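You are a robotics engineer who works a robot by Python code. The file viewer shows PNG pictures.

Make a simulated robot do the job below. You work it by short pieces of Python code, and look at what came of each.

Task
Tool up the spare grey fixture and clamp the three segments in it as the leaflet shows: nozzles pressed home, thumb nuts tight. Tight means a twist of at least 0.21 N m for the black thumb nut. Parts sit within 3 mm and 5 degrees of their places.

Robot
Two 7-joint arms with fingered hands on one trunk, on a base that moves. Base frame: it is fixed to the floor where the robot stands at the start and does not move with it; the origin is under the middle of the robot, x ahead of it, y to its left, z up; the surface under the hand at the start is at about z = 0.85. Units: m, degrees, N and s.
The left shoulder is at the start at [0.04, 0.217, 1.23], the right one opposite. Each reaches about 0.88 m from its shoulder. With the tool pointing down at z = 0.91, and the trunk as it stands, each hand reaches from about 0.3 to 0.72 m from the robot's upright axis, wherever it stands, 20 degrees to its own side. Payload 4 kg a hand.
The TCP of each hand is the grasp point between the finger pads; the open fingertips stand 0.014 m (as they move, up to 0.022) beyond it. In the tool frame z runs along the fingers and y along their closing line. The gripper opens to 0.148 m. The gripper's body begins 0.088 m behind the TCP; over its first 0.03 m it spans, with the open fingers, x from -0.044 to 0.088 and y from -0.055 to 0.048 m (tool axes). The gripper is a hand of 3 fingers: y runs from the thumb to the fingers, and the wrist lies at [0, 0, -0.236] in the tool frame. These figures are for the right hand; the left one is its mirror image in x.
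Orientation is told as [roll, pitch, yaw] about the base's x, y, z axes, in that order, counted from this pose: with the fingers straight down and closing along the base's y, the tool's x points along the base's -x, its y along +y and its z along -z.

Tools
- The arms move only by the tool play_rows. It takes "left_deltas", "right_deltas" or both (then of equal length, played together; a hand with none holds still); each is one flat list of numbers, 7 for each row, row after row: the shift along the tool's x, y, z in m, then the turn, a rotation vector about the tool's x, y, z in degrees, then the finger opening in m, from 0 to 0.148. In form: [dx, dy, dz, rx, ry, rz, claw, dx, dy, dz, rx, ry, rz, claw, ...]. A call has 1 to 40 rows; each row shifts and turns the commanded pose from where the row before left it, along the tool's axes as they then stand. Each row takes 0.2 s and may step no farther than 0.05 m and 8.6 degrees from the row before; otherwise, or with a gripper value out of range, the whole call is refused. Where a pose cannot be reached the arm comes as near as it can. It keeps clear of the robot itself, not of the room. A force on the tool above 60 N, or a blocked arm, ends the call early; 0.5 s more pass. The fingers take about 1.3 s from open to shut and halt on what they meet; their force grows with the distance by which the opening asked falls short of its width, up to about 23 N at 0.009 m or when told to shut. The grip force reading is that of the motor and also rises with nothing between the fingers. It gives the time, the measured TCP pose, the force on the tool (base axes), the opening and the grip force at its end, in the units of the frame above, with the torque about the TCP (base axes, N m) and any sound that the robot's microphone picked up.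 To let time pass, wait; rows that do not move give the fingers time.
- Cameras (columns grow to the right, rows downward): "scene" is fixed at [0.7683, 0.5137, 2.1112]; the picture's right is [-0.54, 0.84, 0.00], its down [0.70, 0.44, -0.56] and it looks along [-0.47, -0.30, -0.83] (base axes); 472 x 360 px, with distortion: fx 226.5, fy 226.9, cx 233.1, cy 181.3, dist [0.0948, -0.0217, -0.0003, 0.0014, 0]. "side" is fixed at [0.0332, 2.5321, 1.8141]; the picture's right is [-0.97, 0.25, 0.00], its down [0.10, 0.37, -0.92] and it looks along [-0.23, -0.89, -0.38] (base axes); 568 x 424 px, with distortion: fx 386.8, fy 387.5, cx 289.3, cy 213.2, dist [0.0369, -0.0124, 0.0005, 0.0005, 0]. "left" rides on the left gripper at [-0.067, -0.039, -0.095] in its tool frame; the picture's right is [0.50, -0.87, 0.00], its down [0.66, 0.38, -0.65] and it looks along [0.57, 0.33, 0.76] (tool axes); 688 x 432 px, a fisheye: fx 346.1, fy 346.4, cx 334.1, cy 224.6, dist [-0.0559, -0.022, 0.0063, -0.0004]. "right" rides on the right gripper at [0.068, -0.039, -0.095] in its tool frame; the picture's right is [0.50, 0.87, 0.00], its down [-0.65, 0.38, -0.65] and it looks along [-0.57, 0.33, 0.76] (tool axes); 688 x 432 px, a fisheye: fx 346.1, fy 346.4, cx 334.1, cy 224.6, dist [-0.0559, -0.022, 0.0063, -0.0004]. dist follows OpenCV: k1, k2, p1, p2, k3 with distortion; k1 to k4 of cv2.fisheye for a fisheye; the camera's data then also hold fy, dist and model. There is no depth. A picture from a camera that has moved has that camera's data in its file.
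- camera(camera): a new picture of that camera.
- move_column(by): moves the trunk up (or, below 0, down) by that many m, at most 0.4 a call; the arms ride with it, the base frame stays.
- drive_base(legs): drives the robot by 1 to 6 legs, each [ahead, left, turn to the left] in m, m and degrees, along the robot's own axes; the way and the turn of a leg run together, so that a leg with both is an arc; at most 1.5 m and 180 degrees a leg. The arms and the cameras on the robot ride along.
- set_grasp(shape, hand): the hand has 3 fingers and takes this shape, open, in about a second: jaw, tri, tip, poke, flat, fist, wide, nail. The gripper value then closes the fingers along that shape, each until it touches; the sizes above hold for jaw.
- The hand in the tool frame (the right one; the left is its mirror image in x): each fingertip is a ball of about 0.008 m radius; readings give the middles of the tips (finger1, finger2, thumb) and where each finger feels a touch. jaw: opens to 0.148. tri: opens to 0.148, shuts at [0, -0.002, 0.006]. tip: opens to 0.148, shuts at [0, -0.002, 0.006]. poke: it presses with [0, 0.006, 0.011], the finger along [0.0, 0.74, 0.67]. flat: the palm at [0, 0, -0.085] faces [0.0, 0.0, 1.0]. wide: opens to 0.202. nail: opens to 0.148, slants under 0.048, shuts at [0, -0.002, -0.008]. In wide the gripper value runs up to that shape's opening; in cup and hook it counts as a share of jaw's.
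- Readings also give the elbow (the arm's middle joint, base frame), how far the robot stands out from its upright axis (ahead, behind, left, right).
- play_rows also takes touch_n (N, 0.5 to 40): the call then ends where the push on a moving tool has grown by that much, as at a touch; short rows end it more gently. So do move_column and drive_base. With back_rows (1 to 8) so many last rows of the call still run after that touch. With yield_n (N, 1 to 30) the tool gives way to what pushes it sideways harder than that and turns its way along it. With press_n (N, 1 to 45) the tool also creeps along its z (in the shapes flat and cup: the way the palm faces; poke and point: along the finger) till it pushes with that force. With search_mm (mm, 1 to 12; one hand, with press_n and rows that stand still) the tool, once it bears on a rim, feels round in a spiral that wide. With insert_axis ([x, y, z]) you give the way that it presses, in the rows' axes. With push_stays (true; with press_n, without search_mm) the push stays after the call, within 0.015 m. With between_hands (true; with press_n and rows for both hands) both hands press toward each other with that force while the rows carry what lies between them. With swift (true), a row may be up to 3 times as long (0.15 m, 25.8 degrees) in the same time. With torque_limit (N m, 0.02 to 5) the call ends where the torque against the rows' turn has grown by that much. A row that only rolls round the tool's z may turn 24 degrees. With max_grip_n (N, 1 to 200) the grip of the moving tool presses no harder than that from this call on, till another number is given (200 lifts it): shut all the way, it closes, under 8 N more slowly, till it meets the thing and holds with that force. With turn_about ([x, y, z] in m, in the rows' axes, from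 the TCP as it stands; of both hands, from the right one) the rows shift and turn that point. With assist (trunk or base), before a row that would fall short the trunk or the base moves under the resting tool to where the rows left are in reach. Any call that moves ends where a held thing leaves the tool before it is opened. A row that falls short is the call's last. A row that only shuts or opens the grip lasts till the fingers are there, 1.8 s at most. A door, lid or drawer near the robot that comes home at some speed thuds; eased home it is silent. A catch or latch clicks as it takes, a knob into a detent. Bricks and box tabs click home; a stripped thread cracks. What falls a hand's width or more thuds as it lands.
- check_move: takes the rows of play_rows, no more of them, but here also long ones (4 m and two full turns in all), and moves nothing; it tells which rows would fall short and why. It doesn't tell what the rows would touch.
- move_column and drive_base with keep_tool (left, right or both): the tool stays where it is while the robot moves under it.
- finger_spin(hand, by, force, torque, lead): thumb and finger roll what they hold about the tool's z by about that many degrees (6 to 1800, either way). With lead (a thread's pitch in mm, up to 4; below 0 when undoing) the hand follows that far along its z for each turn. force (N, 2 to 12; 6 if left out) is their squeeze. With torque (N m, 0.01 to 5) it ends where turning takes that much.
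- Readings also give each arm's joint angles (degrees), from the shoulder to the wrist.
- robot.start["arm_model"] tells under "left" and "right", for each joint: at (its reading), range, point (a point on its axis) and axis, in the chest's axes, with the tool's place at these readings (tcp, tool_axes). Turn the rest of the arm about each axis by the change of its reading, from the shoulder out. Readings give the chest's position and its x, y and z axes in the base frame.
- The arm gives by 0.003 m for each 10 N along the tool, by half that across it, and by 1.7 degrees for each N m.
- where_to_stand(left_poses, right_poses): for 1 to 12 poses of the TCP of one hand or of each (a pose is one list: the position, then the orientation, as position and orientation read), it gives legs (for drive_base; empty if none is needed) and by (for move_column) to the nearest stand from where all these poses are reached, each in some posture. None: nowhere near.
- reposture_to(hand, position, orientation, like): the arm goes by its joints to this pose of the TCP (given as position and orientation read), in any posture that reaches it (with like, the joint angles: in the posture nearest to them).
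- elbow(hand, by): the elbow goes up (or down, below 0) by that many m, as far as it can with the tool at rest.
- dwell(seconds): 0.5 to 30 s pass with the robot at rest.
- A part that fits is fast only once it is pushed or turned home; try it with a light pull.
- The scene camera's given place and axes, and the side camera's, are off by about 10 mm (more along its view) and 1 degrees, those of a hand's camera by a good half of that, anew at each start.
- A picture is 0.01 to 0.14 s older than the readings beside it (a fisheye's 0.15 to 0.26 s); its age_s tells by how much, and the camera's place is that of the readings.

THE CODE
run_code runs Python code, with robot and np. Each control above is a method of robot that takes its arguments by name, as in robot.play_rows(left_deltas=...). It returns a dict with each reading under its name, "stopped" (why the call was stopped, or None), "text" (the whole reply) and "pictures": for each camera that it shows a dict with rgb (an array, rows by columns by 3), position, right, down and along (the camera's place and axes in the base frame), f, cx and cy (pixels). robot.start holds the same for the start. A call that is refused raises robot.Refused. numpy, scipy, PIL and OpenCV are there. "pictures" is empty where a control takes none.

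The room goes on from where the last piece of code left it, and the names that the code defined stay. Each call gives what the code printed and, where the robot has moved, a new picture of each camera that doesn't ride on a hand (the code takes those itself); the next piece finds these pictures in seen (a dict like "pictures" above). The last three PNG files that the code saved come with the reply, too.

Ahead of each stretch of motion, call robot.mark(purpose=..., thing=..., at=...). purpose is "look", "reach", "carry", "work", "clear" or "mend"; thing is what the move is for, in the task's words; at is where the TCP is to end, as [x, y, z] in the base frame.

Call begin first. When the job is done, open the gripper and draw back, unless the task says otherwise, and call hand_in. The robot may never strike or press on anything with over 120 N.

Request:
begin()

```text
The code runs in /workdir/runs/start0.
time_s: 0.0
left_position: [0.4527, -0.0184, 1.1454]
left_orientation: [0.0, 0.0, 0.0]
left_wrist_force: [-0.1, -0.3, 0.2]
left_ft_torque: [-0.01, -0.02, -0.01]
left_gripper_width: 0.1479
left_gripper_force: 0.0
left_shape: jaw
left_fingertips: [[-0.0701, 0.0409, 0.0054], [0.0713, 0.0415, 0.0058], [-0.0003, -0.082, 0.0061]]
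left_joint angles: [105.1, 10.2, -82.3, 92.2, -117.7, 123.6, -48.8]
left_elbow: [0.3898, 0.2486, 1.3281]
right_position: [0.3803, -0.3593, 1.2422]
right_orientation: [0.1, 0.0, 0.0]
right_wrist_force: [-0.7, 0.4, 0.0]
right_ft_torque: [0.0, -0.02, 0.02]
right_gripper_width: 0.148
right_gripper_force: 0.0
right_shape: jaw
right_fingertips: [[0.0715, 0.0411, 0.0057], [-0.0713, 0.0417, 0.0054], [0.0003, -0.0821, 0.0065]]
right_joint angles: [-15.5, 129.2, 33.2, 106.1, -86.2, 110.0, 87.8]
right_elbow: [0.1261, -0.4861, 1.4598]
trunk travel left (down, up): [-0.4, 0.106]
robot x, y, heading: [-0.0008, -0.0033, -0.0]
stands out: [0.547, 0.276, 0.31, 0.573]
chest position: [0.0047, -0.0021, 1.2286]
chest axes: [[1.0, 0.0, -0.004], [0.0, 1.0, 0.0016], [0.004, -0.0016, 1.0]]
at 0 s; pictures: scene, side
```

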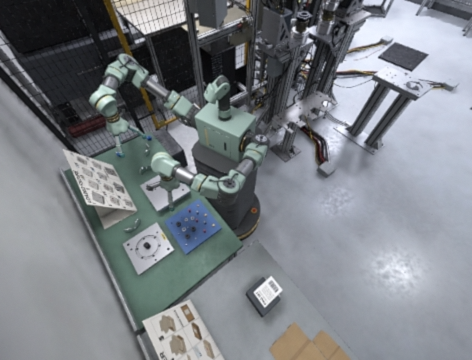

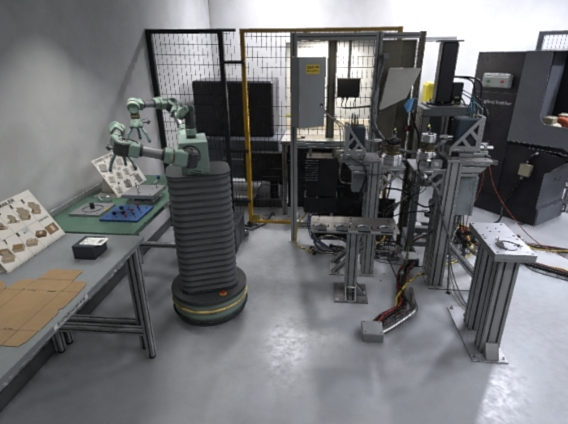

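```python
from PIL import Image
import cv2, os
print(robot.start.keys())
print(robot.start['arm_model'])
P={}
for c in ['scene','side','left','right']:
    r=robot.camera(camera=c)
    P[c]=r['pictures'][c]
    print(c,{k:v for k,v in P[c].items() if k!='rgb'})
def save(img,name,s=1,crop=None):
    if crop: img=img[crop[1]:crop[3],crop[0]:crop[2]]
    if s!=1: img=cv2.resize(img,None,fx=s,fy=s,interpolation=cv2.INTER_CUBIC)
    Image.fromarray(img).save(name)
save(P['scene']['rgb'],'scene.png',5,(50,130,250,300))
save(P['left']['rgb'],'left.png',2)
save(P['right']['rgb'],'right.png',2)
print(os.getcwd())
```

```text
dict_keys(['stopped', 'text', 'time_s', 'left_position', 'left_orientation', 'left_wrist_force', 'left_ft_torque', 'left_gripper_width', 'left_gripper_force', 'left_shape', 'left_fingertips', 'left_joint angles', 'left_elbow', 'right_position', 'right_orientation', 'right_wrist_force', 'right_ft_torque', 'right_gripper_width', 'right_gripper_force', 'right_shape', 'right_fingertips', 'right_joint angles', 'right_elbow', 'trunk travel left (down, up)', 'robot x, y, heading', 'stands out', 'chest position', 'chest axes', 'pictures', 'arm_model'])
{'left': {'at': [105.09, 10.24, -82.27, 92.19, -117.73, 123.61, -48.76], 'range': [[-66.0, 170.0], [-23.0, 147.0], [-147.0, 147.0], [2.0, 144.0], [-164.0, 164.0], [-164.0, 164.0], [-172.0, 172.0]], 'point': [[0.0351, 0.1484, 0.0007], [0.0351, 0.2185, 0.0006], [0.1391, 0.2381, 0.0291], [0.3858, 0.2543, 0.1008], [0.4232, 0.1713, 0.1237], [0.4417, -0.0139, 0.1554], [0.4421, -0.0141, 0.1004]], 'axis': [[0.0, -1.0, 0.0016], [-0.2641, 0.0016, 0.9645], [-0.9491, -0.1781, -0.2596], [0.2848, -0.134, -0.9492], [-0.098, 0.9809, -0.1679], [0.5671, 0.6525, 0.5026], [-0.0069, 0.0023, 1.0]], 'slides': [False, False, False, False, False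, False, False], 'tcp': [0.4433, -0.0145, -0.0803], 'tool_axes': [[-1.0, -0.0003, -0.0069], [-0.0003, 1.0, -0.0023], [0.0069, -0.0023, -1.0]]}, 'right': {'at': [-15.5, 129.16, 33.25, 106.09, -86.2, 110.01, 87.76], 'range': [[-66.0, 170.0], [-23.0, 147.0], [-147.0, 147.0], [2.0, 144.0], [-164.0, 164.0], [-164.0, 164.0], [-172.0, 172.0]], 'point': [[0.0351, -0.1444, 0.0012], [0.0351, -0.2146, 0.0013], [0.0533, -0.2994, 0.0682], [0.1235, -0.487, 0.23], [0.2103, -0.4578, 0.2503], [0.3683, -0.3544, 0.2527], [0.3688, -0.3545, 0.1977]], 'axis': [[0.0, -1.0, 0.0016], [-0.9647, 0.0004, 0.2633], [0.1663, -0.7744, 0.6105], [-0.3581, 0.5294, 0.7691], [0.8366, 0.5476, 0.0127], [0.0398, 0.8642, -0.5016], [0.0088, -0.002, -1.0]], 'slides': [False, False, False, False, False, False, False], 'tcp': [0.3704, -0.3548, 0.017], 'tool_axes': [[-1.0, 0.0017, -0.0088], [0.0017, 1.0, -0.002], [0.0088, -0.002, -1.0]]}}
scene {'position': array([0.7683, 0.5137, 2.1112]), 'right': array([-0.5363,  0.844 ,  0.    ]), 'down': array([ 0.6996,  0.4445, -0.5595]), 'along': array([-0.4722, -0.3   , -0.8288]), 'f': 226.5, 'cx': 233.1, 'cy': 181.3, 'fy': 226.9, 'dist': array([ 0.0948, -0.0217, -0.0003,  0.0014,  0.    ]), 'model': 'radial', 'age_s': 0.025}
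side {'position': array([0.0332, 2.5321, 1.8141]), 'right': array([-0.968 ,  0.2509,  0.    ]), 'down': array([ 0.0964,  0.3718, -0.9233]), 'along': array([-0.2317, -0.8938, -0.3841]), 'f': 386.8, 'cx': 289.3, 'cy': 213.2, 'fy': 387.5, 'dist': array([ 0.0369, -0.0124,  0.0005,  0.0005,  0.    ]), 'model': 'radial', 'age_s': 0.023}
left {'position': array([ 0.5187, -0.0562,  1.24  ]), 'right': array([-0.5  , -0.866, -0.001]), 'down': array([-0.6555,  0.3778,  0.6538]), 'along': array([-0.5659,  0.3276, -0.7567]), 'f': 346.1, 'cx': 334.1, 'cy': 224.6, 'fy': 346.4, 'dist': array([-0.0559, -0.022 ,  0.0063, -0.0004]), 'model': 'fisheye', 'age_s': 0.177}
right {'position': array([ 0.3136, -0.3977,  1.3346]), 'right': array([-0.4991,  0.8666,  0.001 ]), 'down': array([0.6551, 0.3765, 0.6551]), 'along': array([ 0.5672,  0.3276, -0.7556]), 'f': 346.1, 'cx': 334.1, 'cy': 224.6, 'fy': 346.4, 'dist': array([-0.0559, -0.022 ,  0.0063, -0.0004]), 'model': 'fisheye', 'age_s': 0.21}
/workdir/runs/start0
at 0 s; pictures: scene.png, left.png, right.png
```

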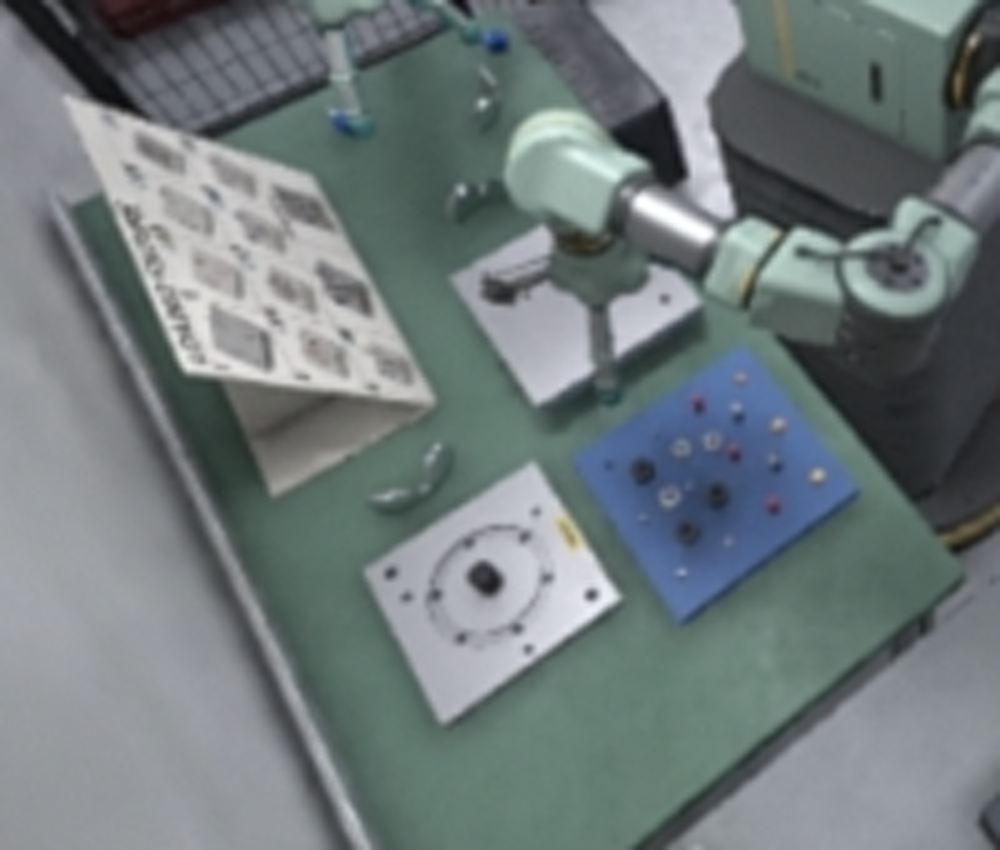

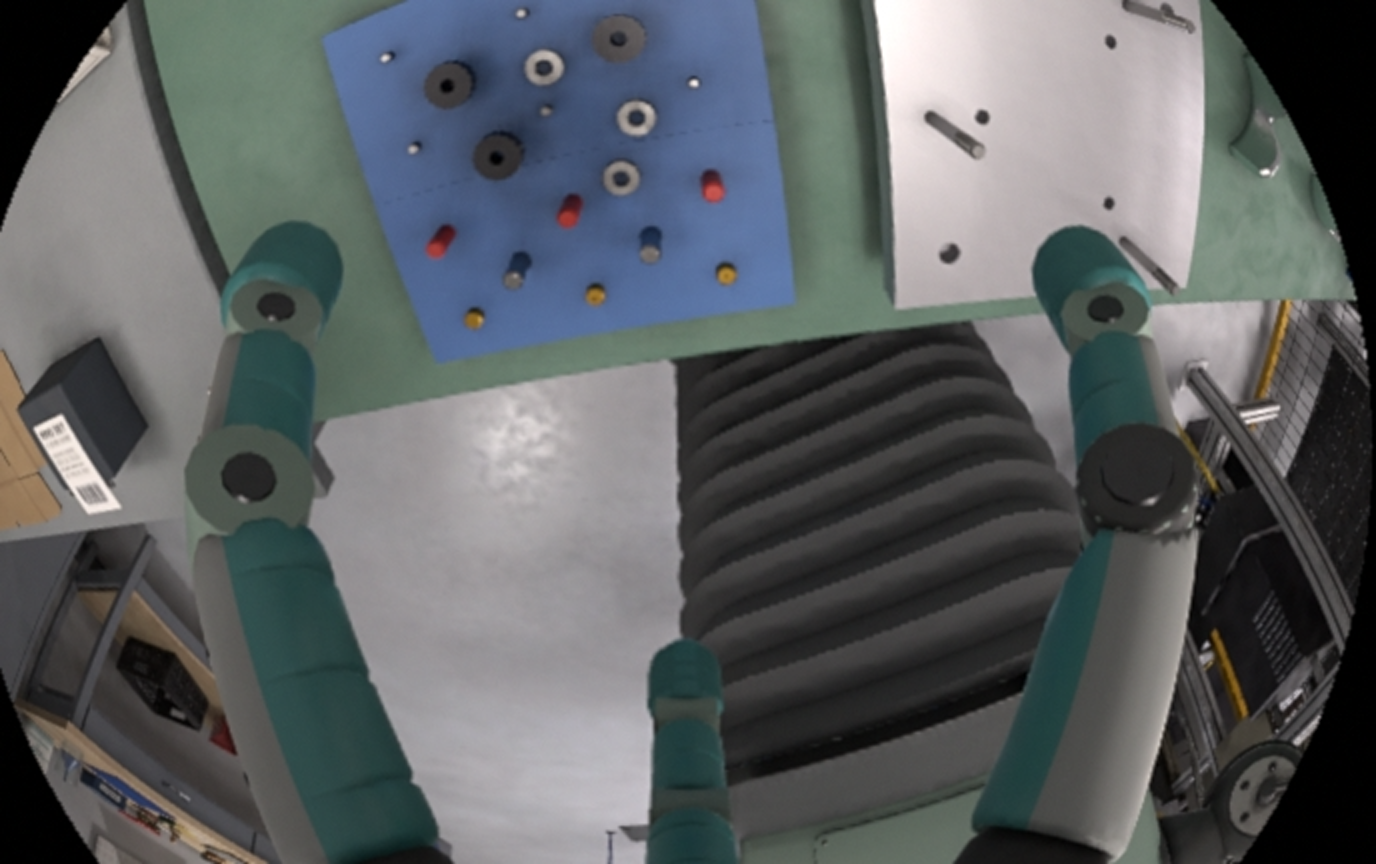

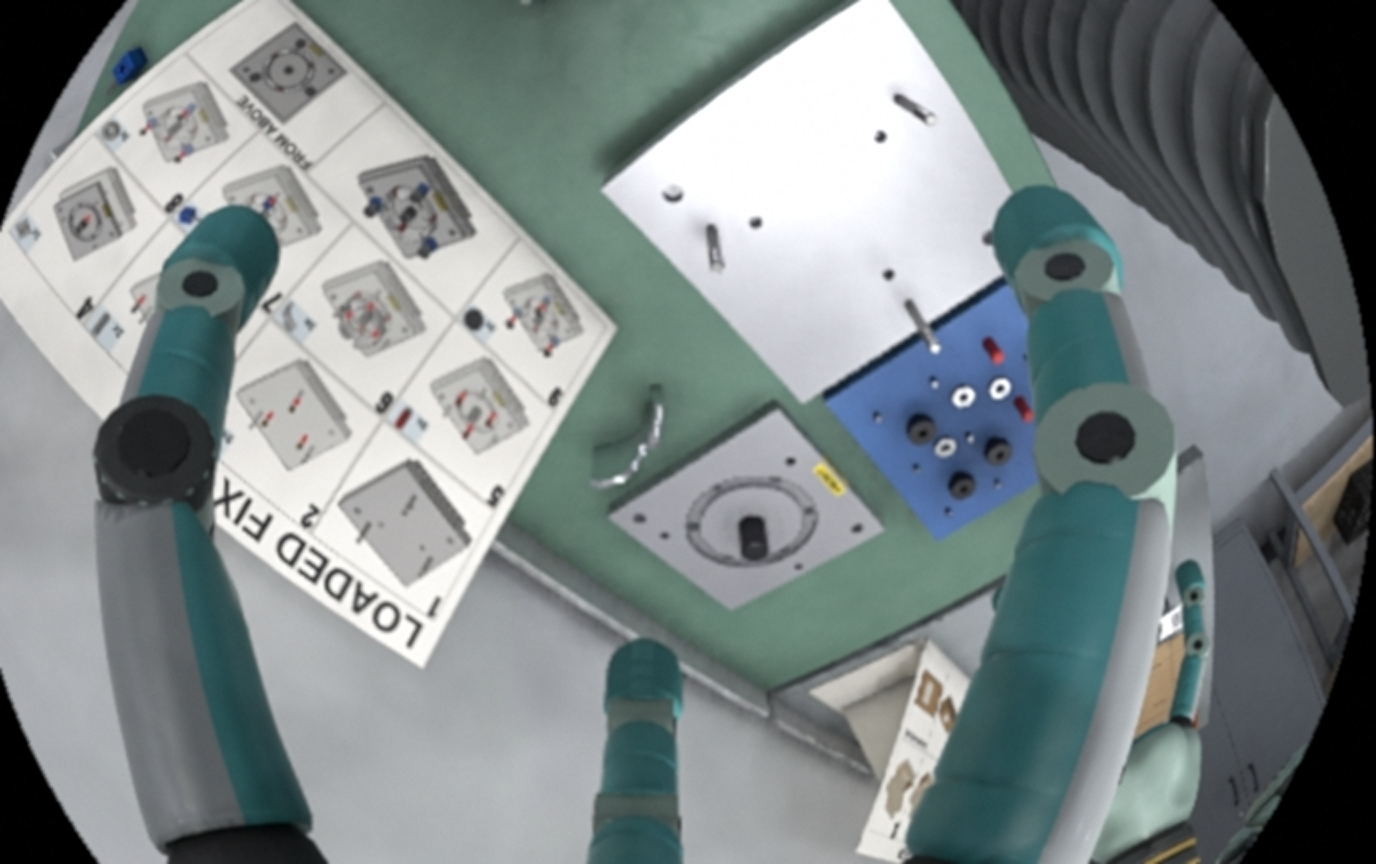

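```python
lib = r'''
import numpy as np, cv2, pickle
from PIL import Image, ImageDraw
from scipy.spatial.transform import Rotation as Rot
from scipy.optimize import least_squares
def camR(p):
    M=np.array([p['right'],p['down'],p['along']],float)
    U,S,Vt=np.linalg.svd(M); return U@Vt
def proj(p,X):
    X=np.asarray(X,float); sh=X.shape[:-1]
    c=(X.reshape(-1,3)-p['position'])@camR(p).T
    d=p['dist']
    if p['model']=='fisheye':
        r=np.hypot(c[:,0],c[:,1]); th=np.arctan2(r,c[:,2])
        td=th*(1+d[0]*th**2+d[1]*th**4+d[2]*th**6+d[3]*th**8)
        s=td/np.maximum(r,1e-12)
        u=p['f']*c[:,0]*s+p['cx']; v=p['fy']*c[:,1]*s+p['cy']
        u[th>1.5]=-1e4
    else:
        x=c[:,0]/c[:,2]; y=c[:,1]/c[:,2]; r2=x*x+y*y
        k=1+d[0]*r2+d[1]*r2**2+d[4]*r2**3
        xd=x*k+2*d[2]*x*y+d[3]*(r2+2*x*x); yd=y*k+d[2]*(r2+2*y*y)+2*d[3]*x*y
        u=p['f']*xd+p['cx']; v=p['fy']*yd+p['cy']
    return np.stack([u,v],-1).reshape(sh+(2,))
def ray(p,uv):
    uv=np.asarray(uv,float); d=p['dist']
    x=(uv[0]-p['cx'])/p['f']; y=(uv[1]-p['cy'])/p['fy']
    if p['model']=='fisheye':
        td=np.hypot(x,y); th=td
        for i in range(30):
            f=th*(1+d[0]*th**2+d[1]*th**4+d[2]*th**6+d[3]*th**8)-td
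            df=1+3*d[0]*th**2+5*d[1]*th**4+7*d[2]*th**6+9*d[3]*th**8
            th-=f/df
        c=np.array([np.sin(th)*x/max(td,1e-12),np.sin(th)*y/max(td,1e-12),np.cos(th)])
    else:
        K=np.array([[p['f'],0,p['cx']],[0,p['fy'],p['cy']],[0,0,1]])
        q=cv2.undistortPoints(uv.reshape(1,1,2),K,np.array(d))[0,0]
        c=np.array([q[0],q[1],1]); c/=np.linalg.norm(c)
    return camR(p).T@c
def onz(p,uv,z):
    r=ray(p,uv); t=(z-p['position'][2])/r[2]; return p['position']+t*r
def tri(obs):
    A=np.zeros((3,3)); b=np.zeros(3)
    for p,uv in obs:
        r=ray(p,uv); M=np.eye(3)-np.outer(r,r); A+=M; b+=M@p['position']
    X=np.linalg.solve(A,b)
    return X,[np.round(proj(p,X)-np.array(uv),1) for p,uv in obs]
def planeview(p,O,ex,ey,w,h,res):
    u,v=np.meshgrid(np.arange(w),np.arange(h))
    X=np.asarray(O)+u[...,None]*res*np.asarray(ex)+v[...,None]*res*np.asarray(ey)
    m=proj(p,X).astype(np.float32)
    return cv2.remap(p['rgb'],m[...,0],m[...,1],cv2.INTER_CUBIC)
def topview(p,z,x0,x1,y0,y1,res=0.0004,grid=0.02):
    # picture: up=+x, left=+y
    w=int((y1-y0)/res); h=int((x1-x0)/res)
    im=planeview(p,[x1,y1,z],[0,-1,0],[-1,0,0],w,h,res).copy()
    if grid:
        for x in np.arange(np.ceil(x0/grid)*grid,x1,grid):
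            v=int(round((x1-x)/res)); cv2.line(im,(0,v),(8,v),(255,0,0),1); cv2.putText(im,'%.3f'%x,(10,v+4),0,0.4,(255,0,0),1)
        for y in np.arange(np.ceil(y0/grid)*grid,y1,grid):
            u=int(round((y1-y)/res)); cv2.line(im,(u,0),(u,8),(255,0,0),1); cv2.putText(im,'%.3f'%y,(u-18,20),0,0.35,(255,0,0),1)
    return im
def pinview(p,target,up=(0,0,1),fov=40,w=1200,h=900):
    a=np.asarray(target,float)-p['position']; a/=np.linalg.norm(a)
    r=np.cross(a,up); r/=np.linalg.norm(r); d=np.cross(a,r)
    f=w/2/np.tan(np.radians(fov/2))
    O=p['position']+a-(w/2)/f*r-(h/2)/f*d
    im=planeview(p,O,r,d,w,h,1/f)
    q=dict(position=p['position'],right=r,down=d,along=a,f=f,fy=f,cx=w/2,cy=h/2,dist=np.zeros(5),model='radial',rgb=im)
    return q
def save(img,name,s=1,crop=None):
    if crop: img=img[crop[1]:crop[3],crop[0]:crop[2]]
    if s!=1: img=cv2.resize(img,None,fx=s,fy=s,interpolation=cv2.INTER_CUBIC)
    Image.fromarray(np.ascontiguousarray(img)).save(name)
def zoom(p,name,u0,v0,u1,v1,s,step=10,pts=None,gain=None):
    img=p['rgb'][v0:v1,u0:u1]
    im=cv2.resize(img,None,fx=s,fy=s,interpolation=cv2.INTER_CUBIC).copy()
    if gain: im=(255*(im/255.)**gain).astype(np.uint8)
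    for u in range((u0+step-1)//step*step,u1,step):
        x=int((u-u0+0.5)*s); cv2.line(im,(x,0),(x,8),(255,0,0),1); cv2.putText(im,str(u),(x-12,20),0,0.4,(255,0,0),1)
    for v in range((v0+step-1)//step*step,v1,step):
        y=int((v-v0+0.5)*s); cv2.line(im,(0,y),(8,y),(255,0,0),1); cv2.putText(im,str(v),(10,y+4),0,0.4,(255,0,0),1)
    if pts is not None:
        for q in np.asarray(pts).reshape(-1,2):
            cv2.circle(im,(int(round((q[0]-u0+0.5)*s-0.5)),int(round((q[1]-v0+0.5)*s-0.5))),2,(255,0,255),-1)
    if name: Image.fromarray(im).save(name)
    return im
R0=np.diag([-1.,1,-1])
def ori2R(o): return Rot.from_euler('xyz',o,degrees=True).as_matrix()@R0
def R2ori(R): return Rot.from_matrix(R@R0.T).as_euler('xyz',degrees=True)
'''
open('lib.py','w').write(lib); exec(lib)
P0=P
pr=P['right']; pl=P['left']; ps=P['scene']
t=pr['position']+ray(pr,(140,160))
q=pinview(pr,t,fov=70,w=1400,h=1300); save(q['rgb'],'a.png')
save(topview(pl,0.85,0.2,0.7,-0.4,0.4,0.0006,0.05),'b.png')
save(topview(pr,0.85,0.2,0.9,-0.5,0.4,0.0006,0.05),'c.png')
```

```text
at 0 s; pictures: a.png, b.png, c.png
```

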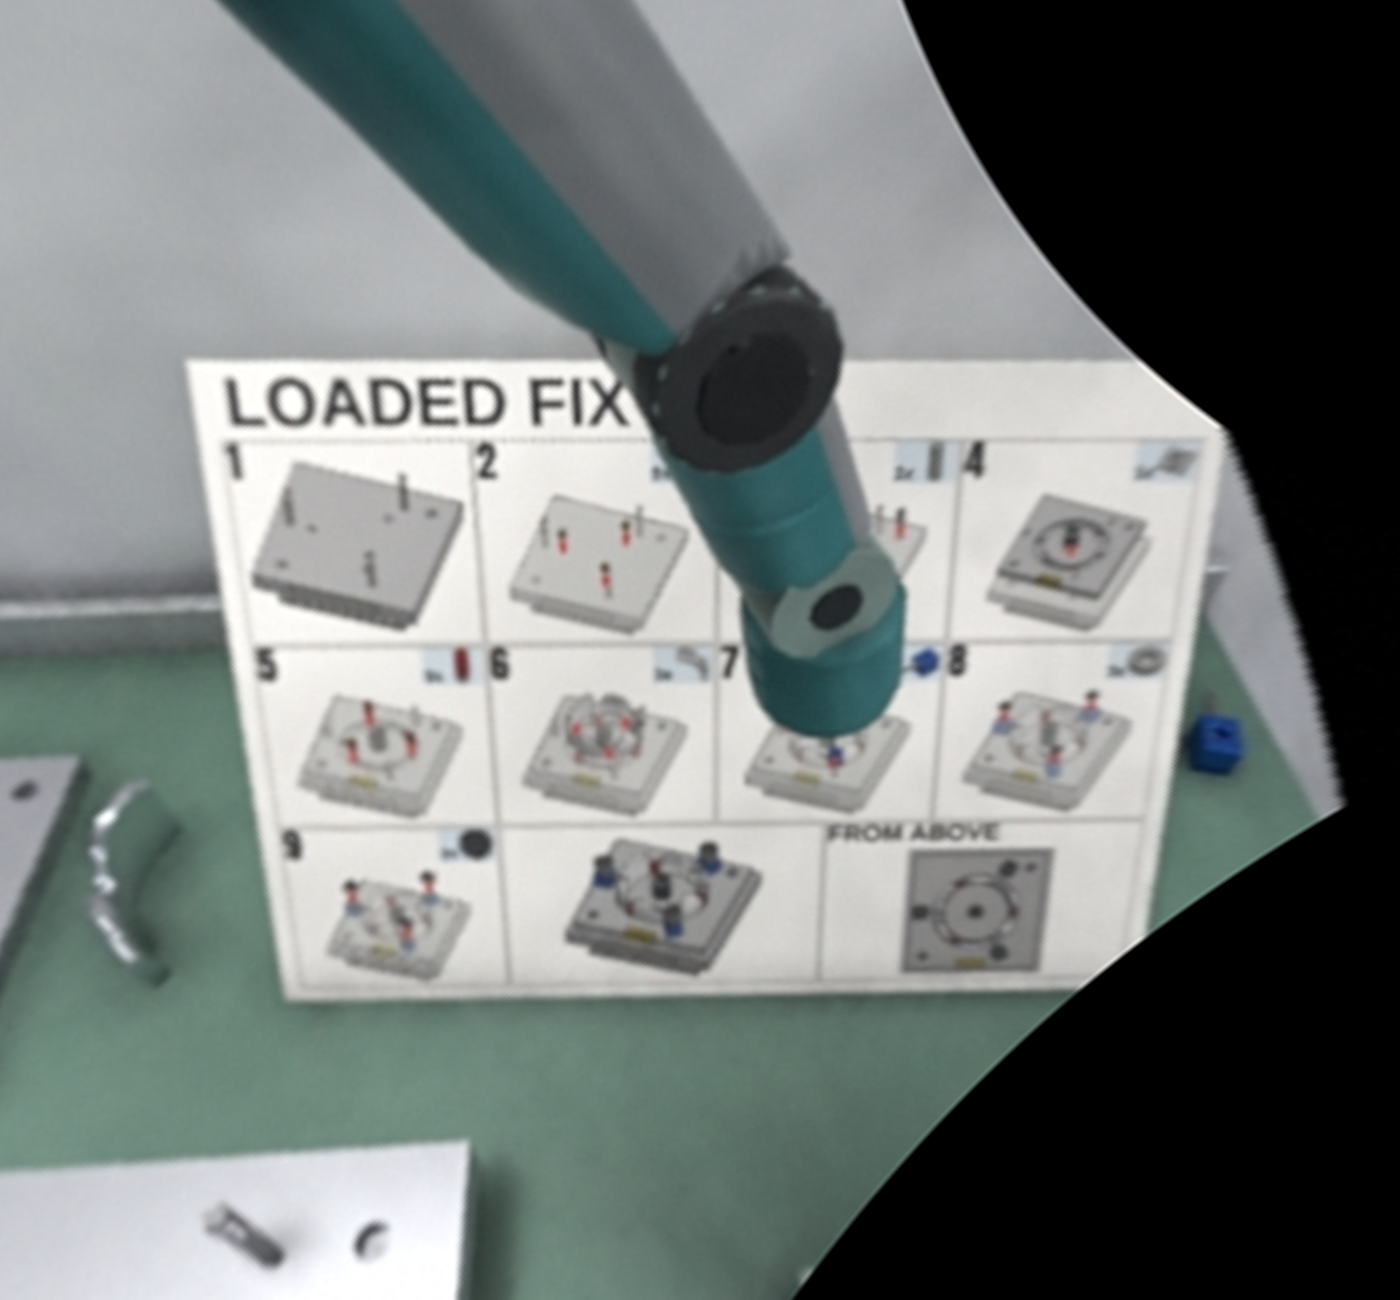

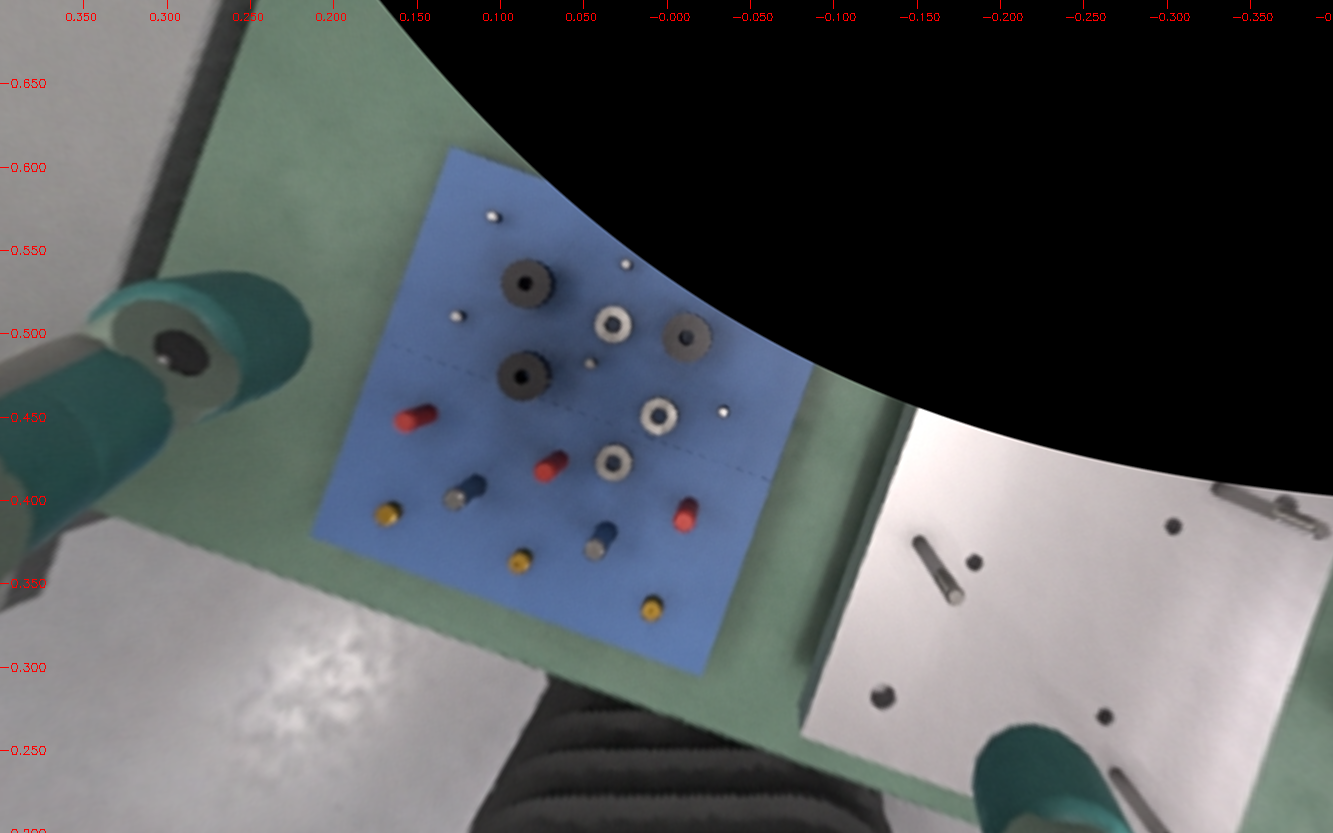

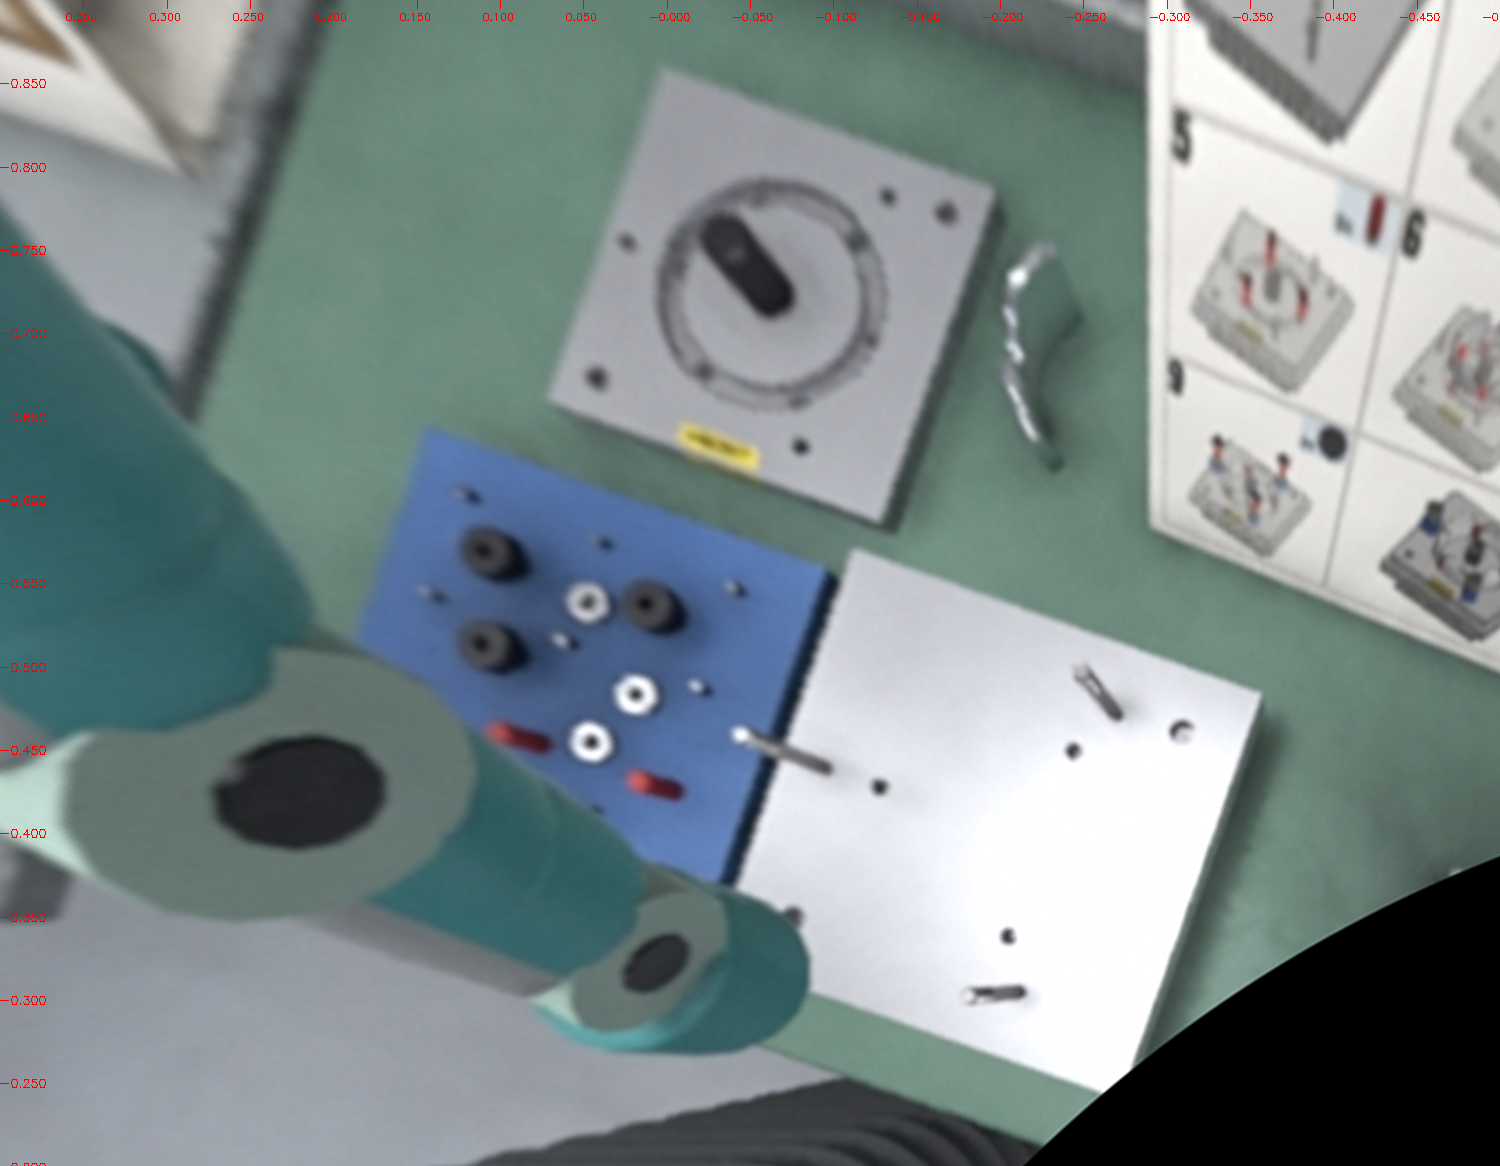

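```python
def avgpic(c,n=6):
    ps_=[robot.camera(camera=c)['pictures'][c] for i in range(n)]
    p=dict(ps_[-1]); p['rgb']=np.mean([q['rgb'].astype(float) for q in ps_],0).round().astype(np.uint8)
    p['sd']=np.std([q['rgb'].astype(float) for q in ps_],0).mean()
    return p
for c in P0:
    P0[c]=avgpic(c,4); print(c,P0[c]['sd'])
pr=P0['right']; pl=P0['left']; ps=P0['scene']; pd=P0['side']
save(topview(ps,0.85,-0.1,1.0,-1.0,0.4,0.001,0.1),'a.png')
zoom(pd,'b.png',40,130,190,250,9)
zoom(ps,'c.png',50,100,200,230,9)
```

```text
scene 0.6055593155117145
side 0.6124236990277807
left 2.5979087776826444
right 1.8777148920101894
at 0 s; pictures: a.png, b.png, c.png
```

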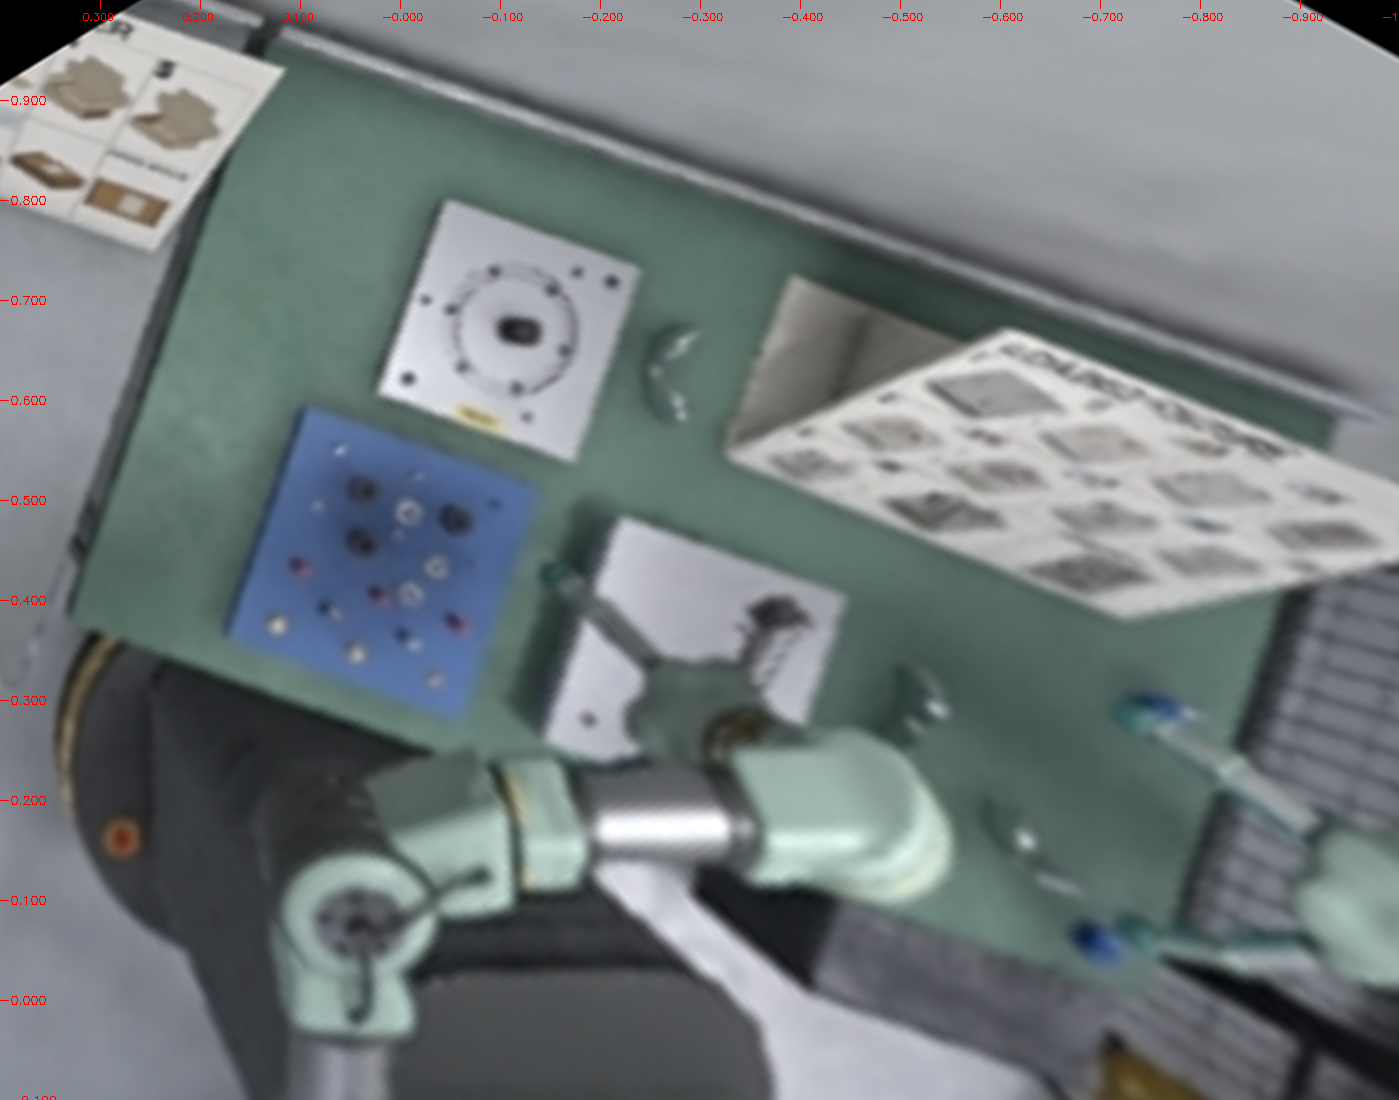

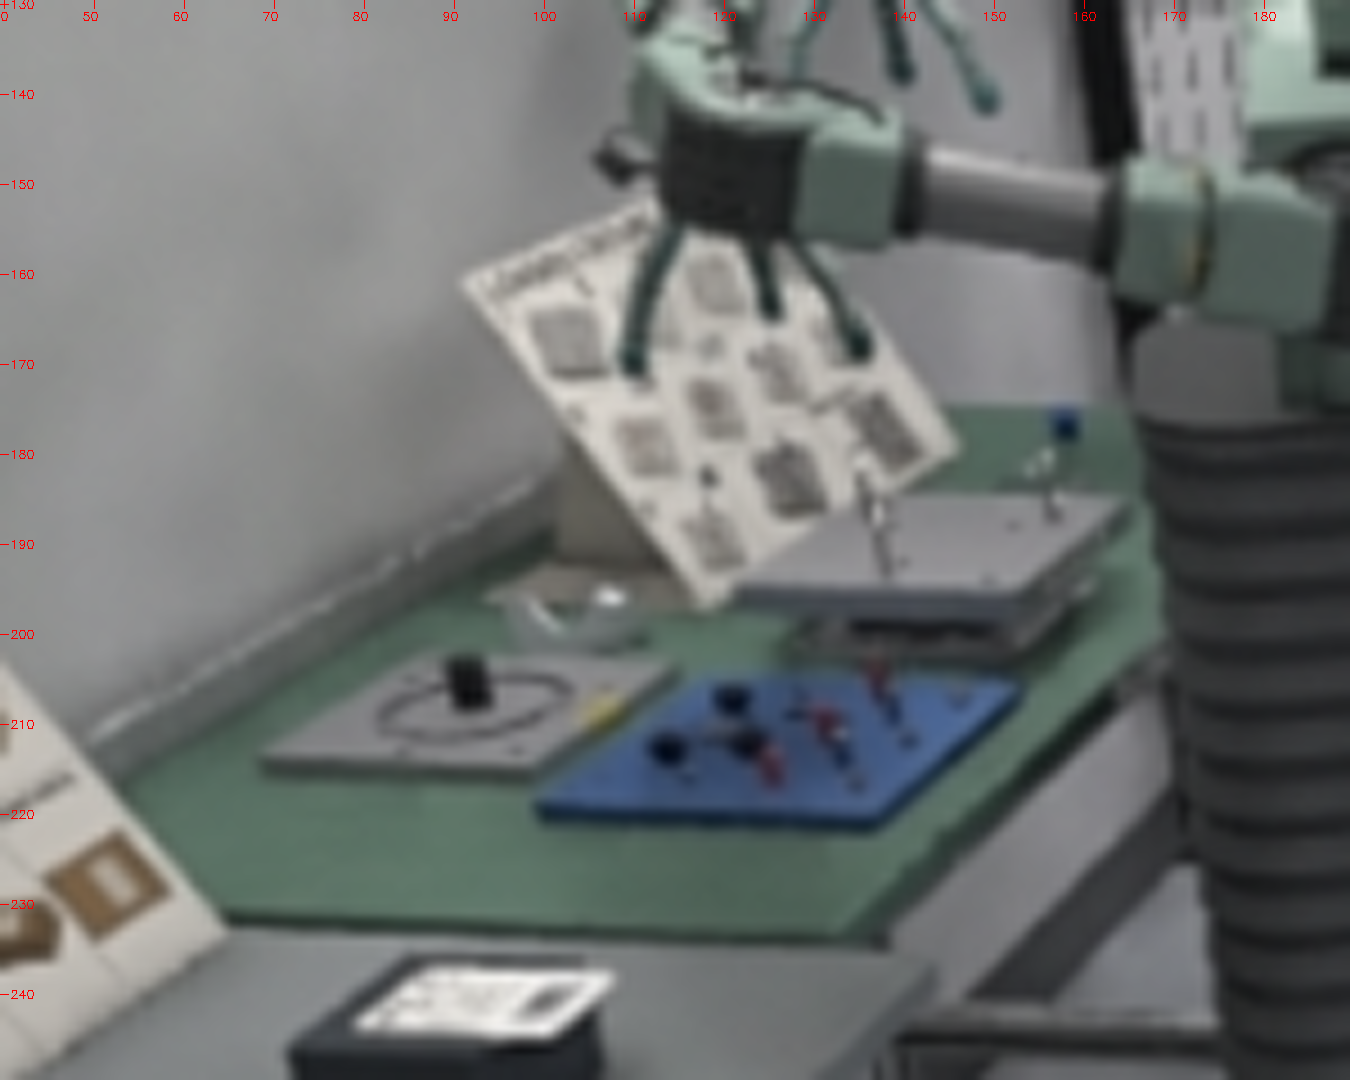

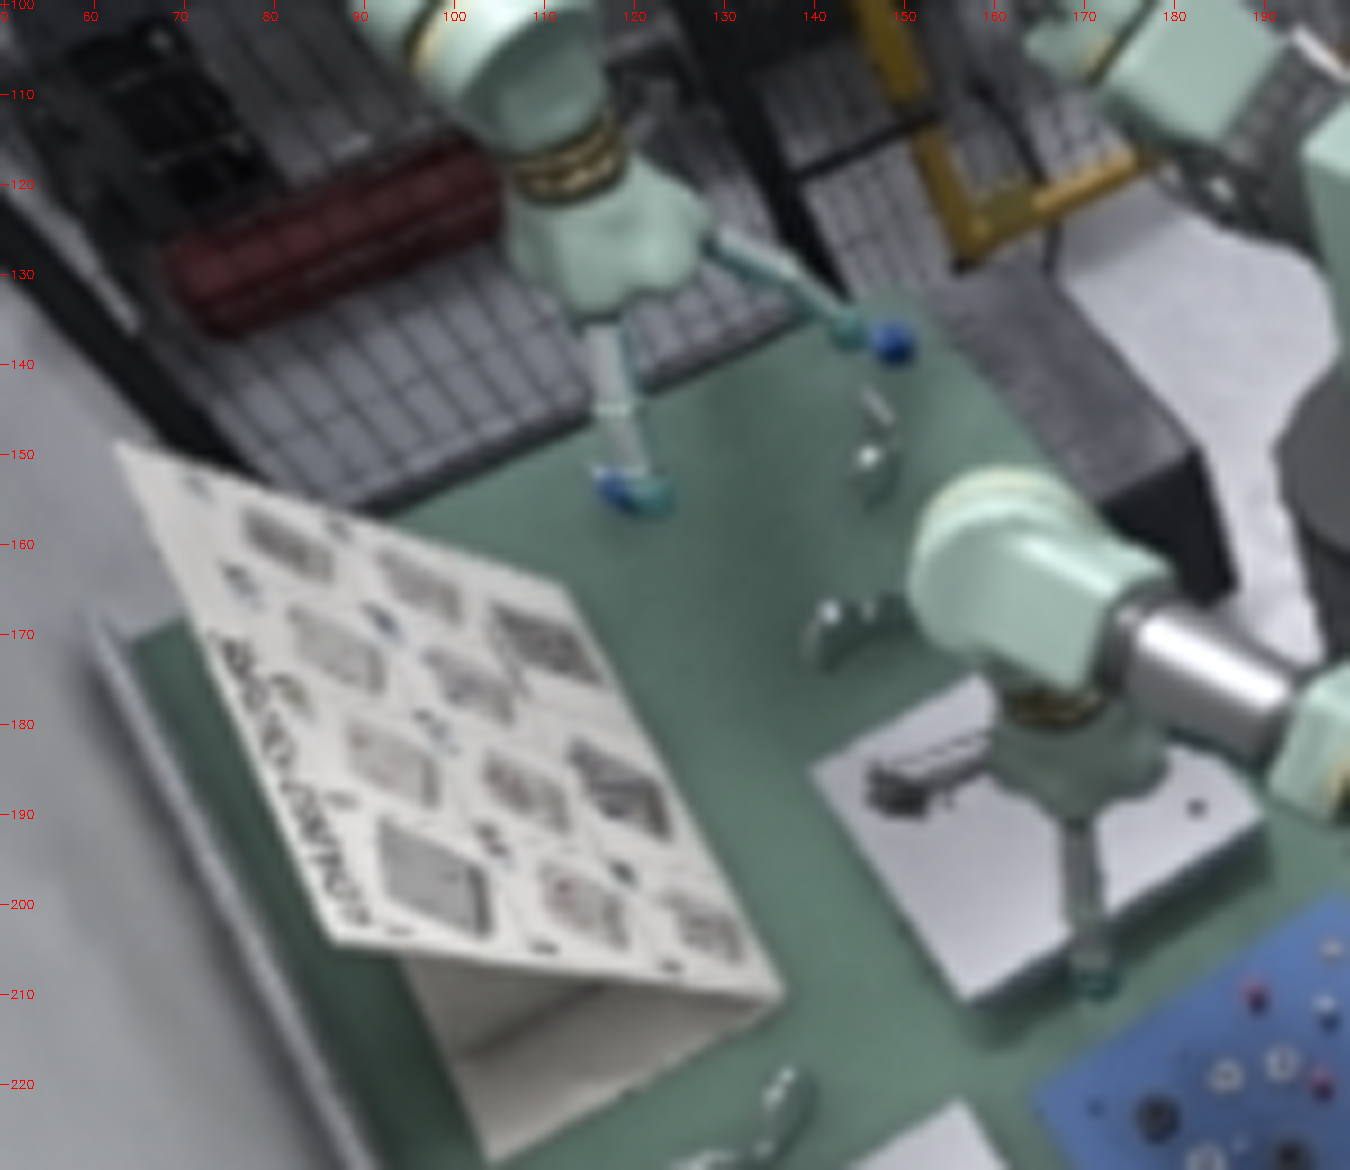

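```python
for c in ['left','right']:
    P0[c]=avgpic(c,12)
pr=P0['right']; pl=P0['left']
print(onz(pr,(64,33),0.86))
zoom(pl,'a.png',150,0,410,190,5)
zoom(pr,'b.png',400,130,540,280,8)
zoom(pl,'c.png',420,0,688,170,5)
```

```text
[ 0.52231774 -0.81839303  0.86      ]
at 0 s; pictures: a.png, b.png, c.png
```

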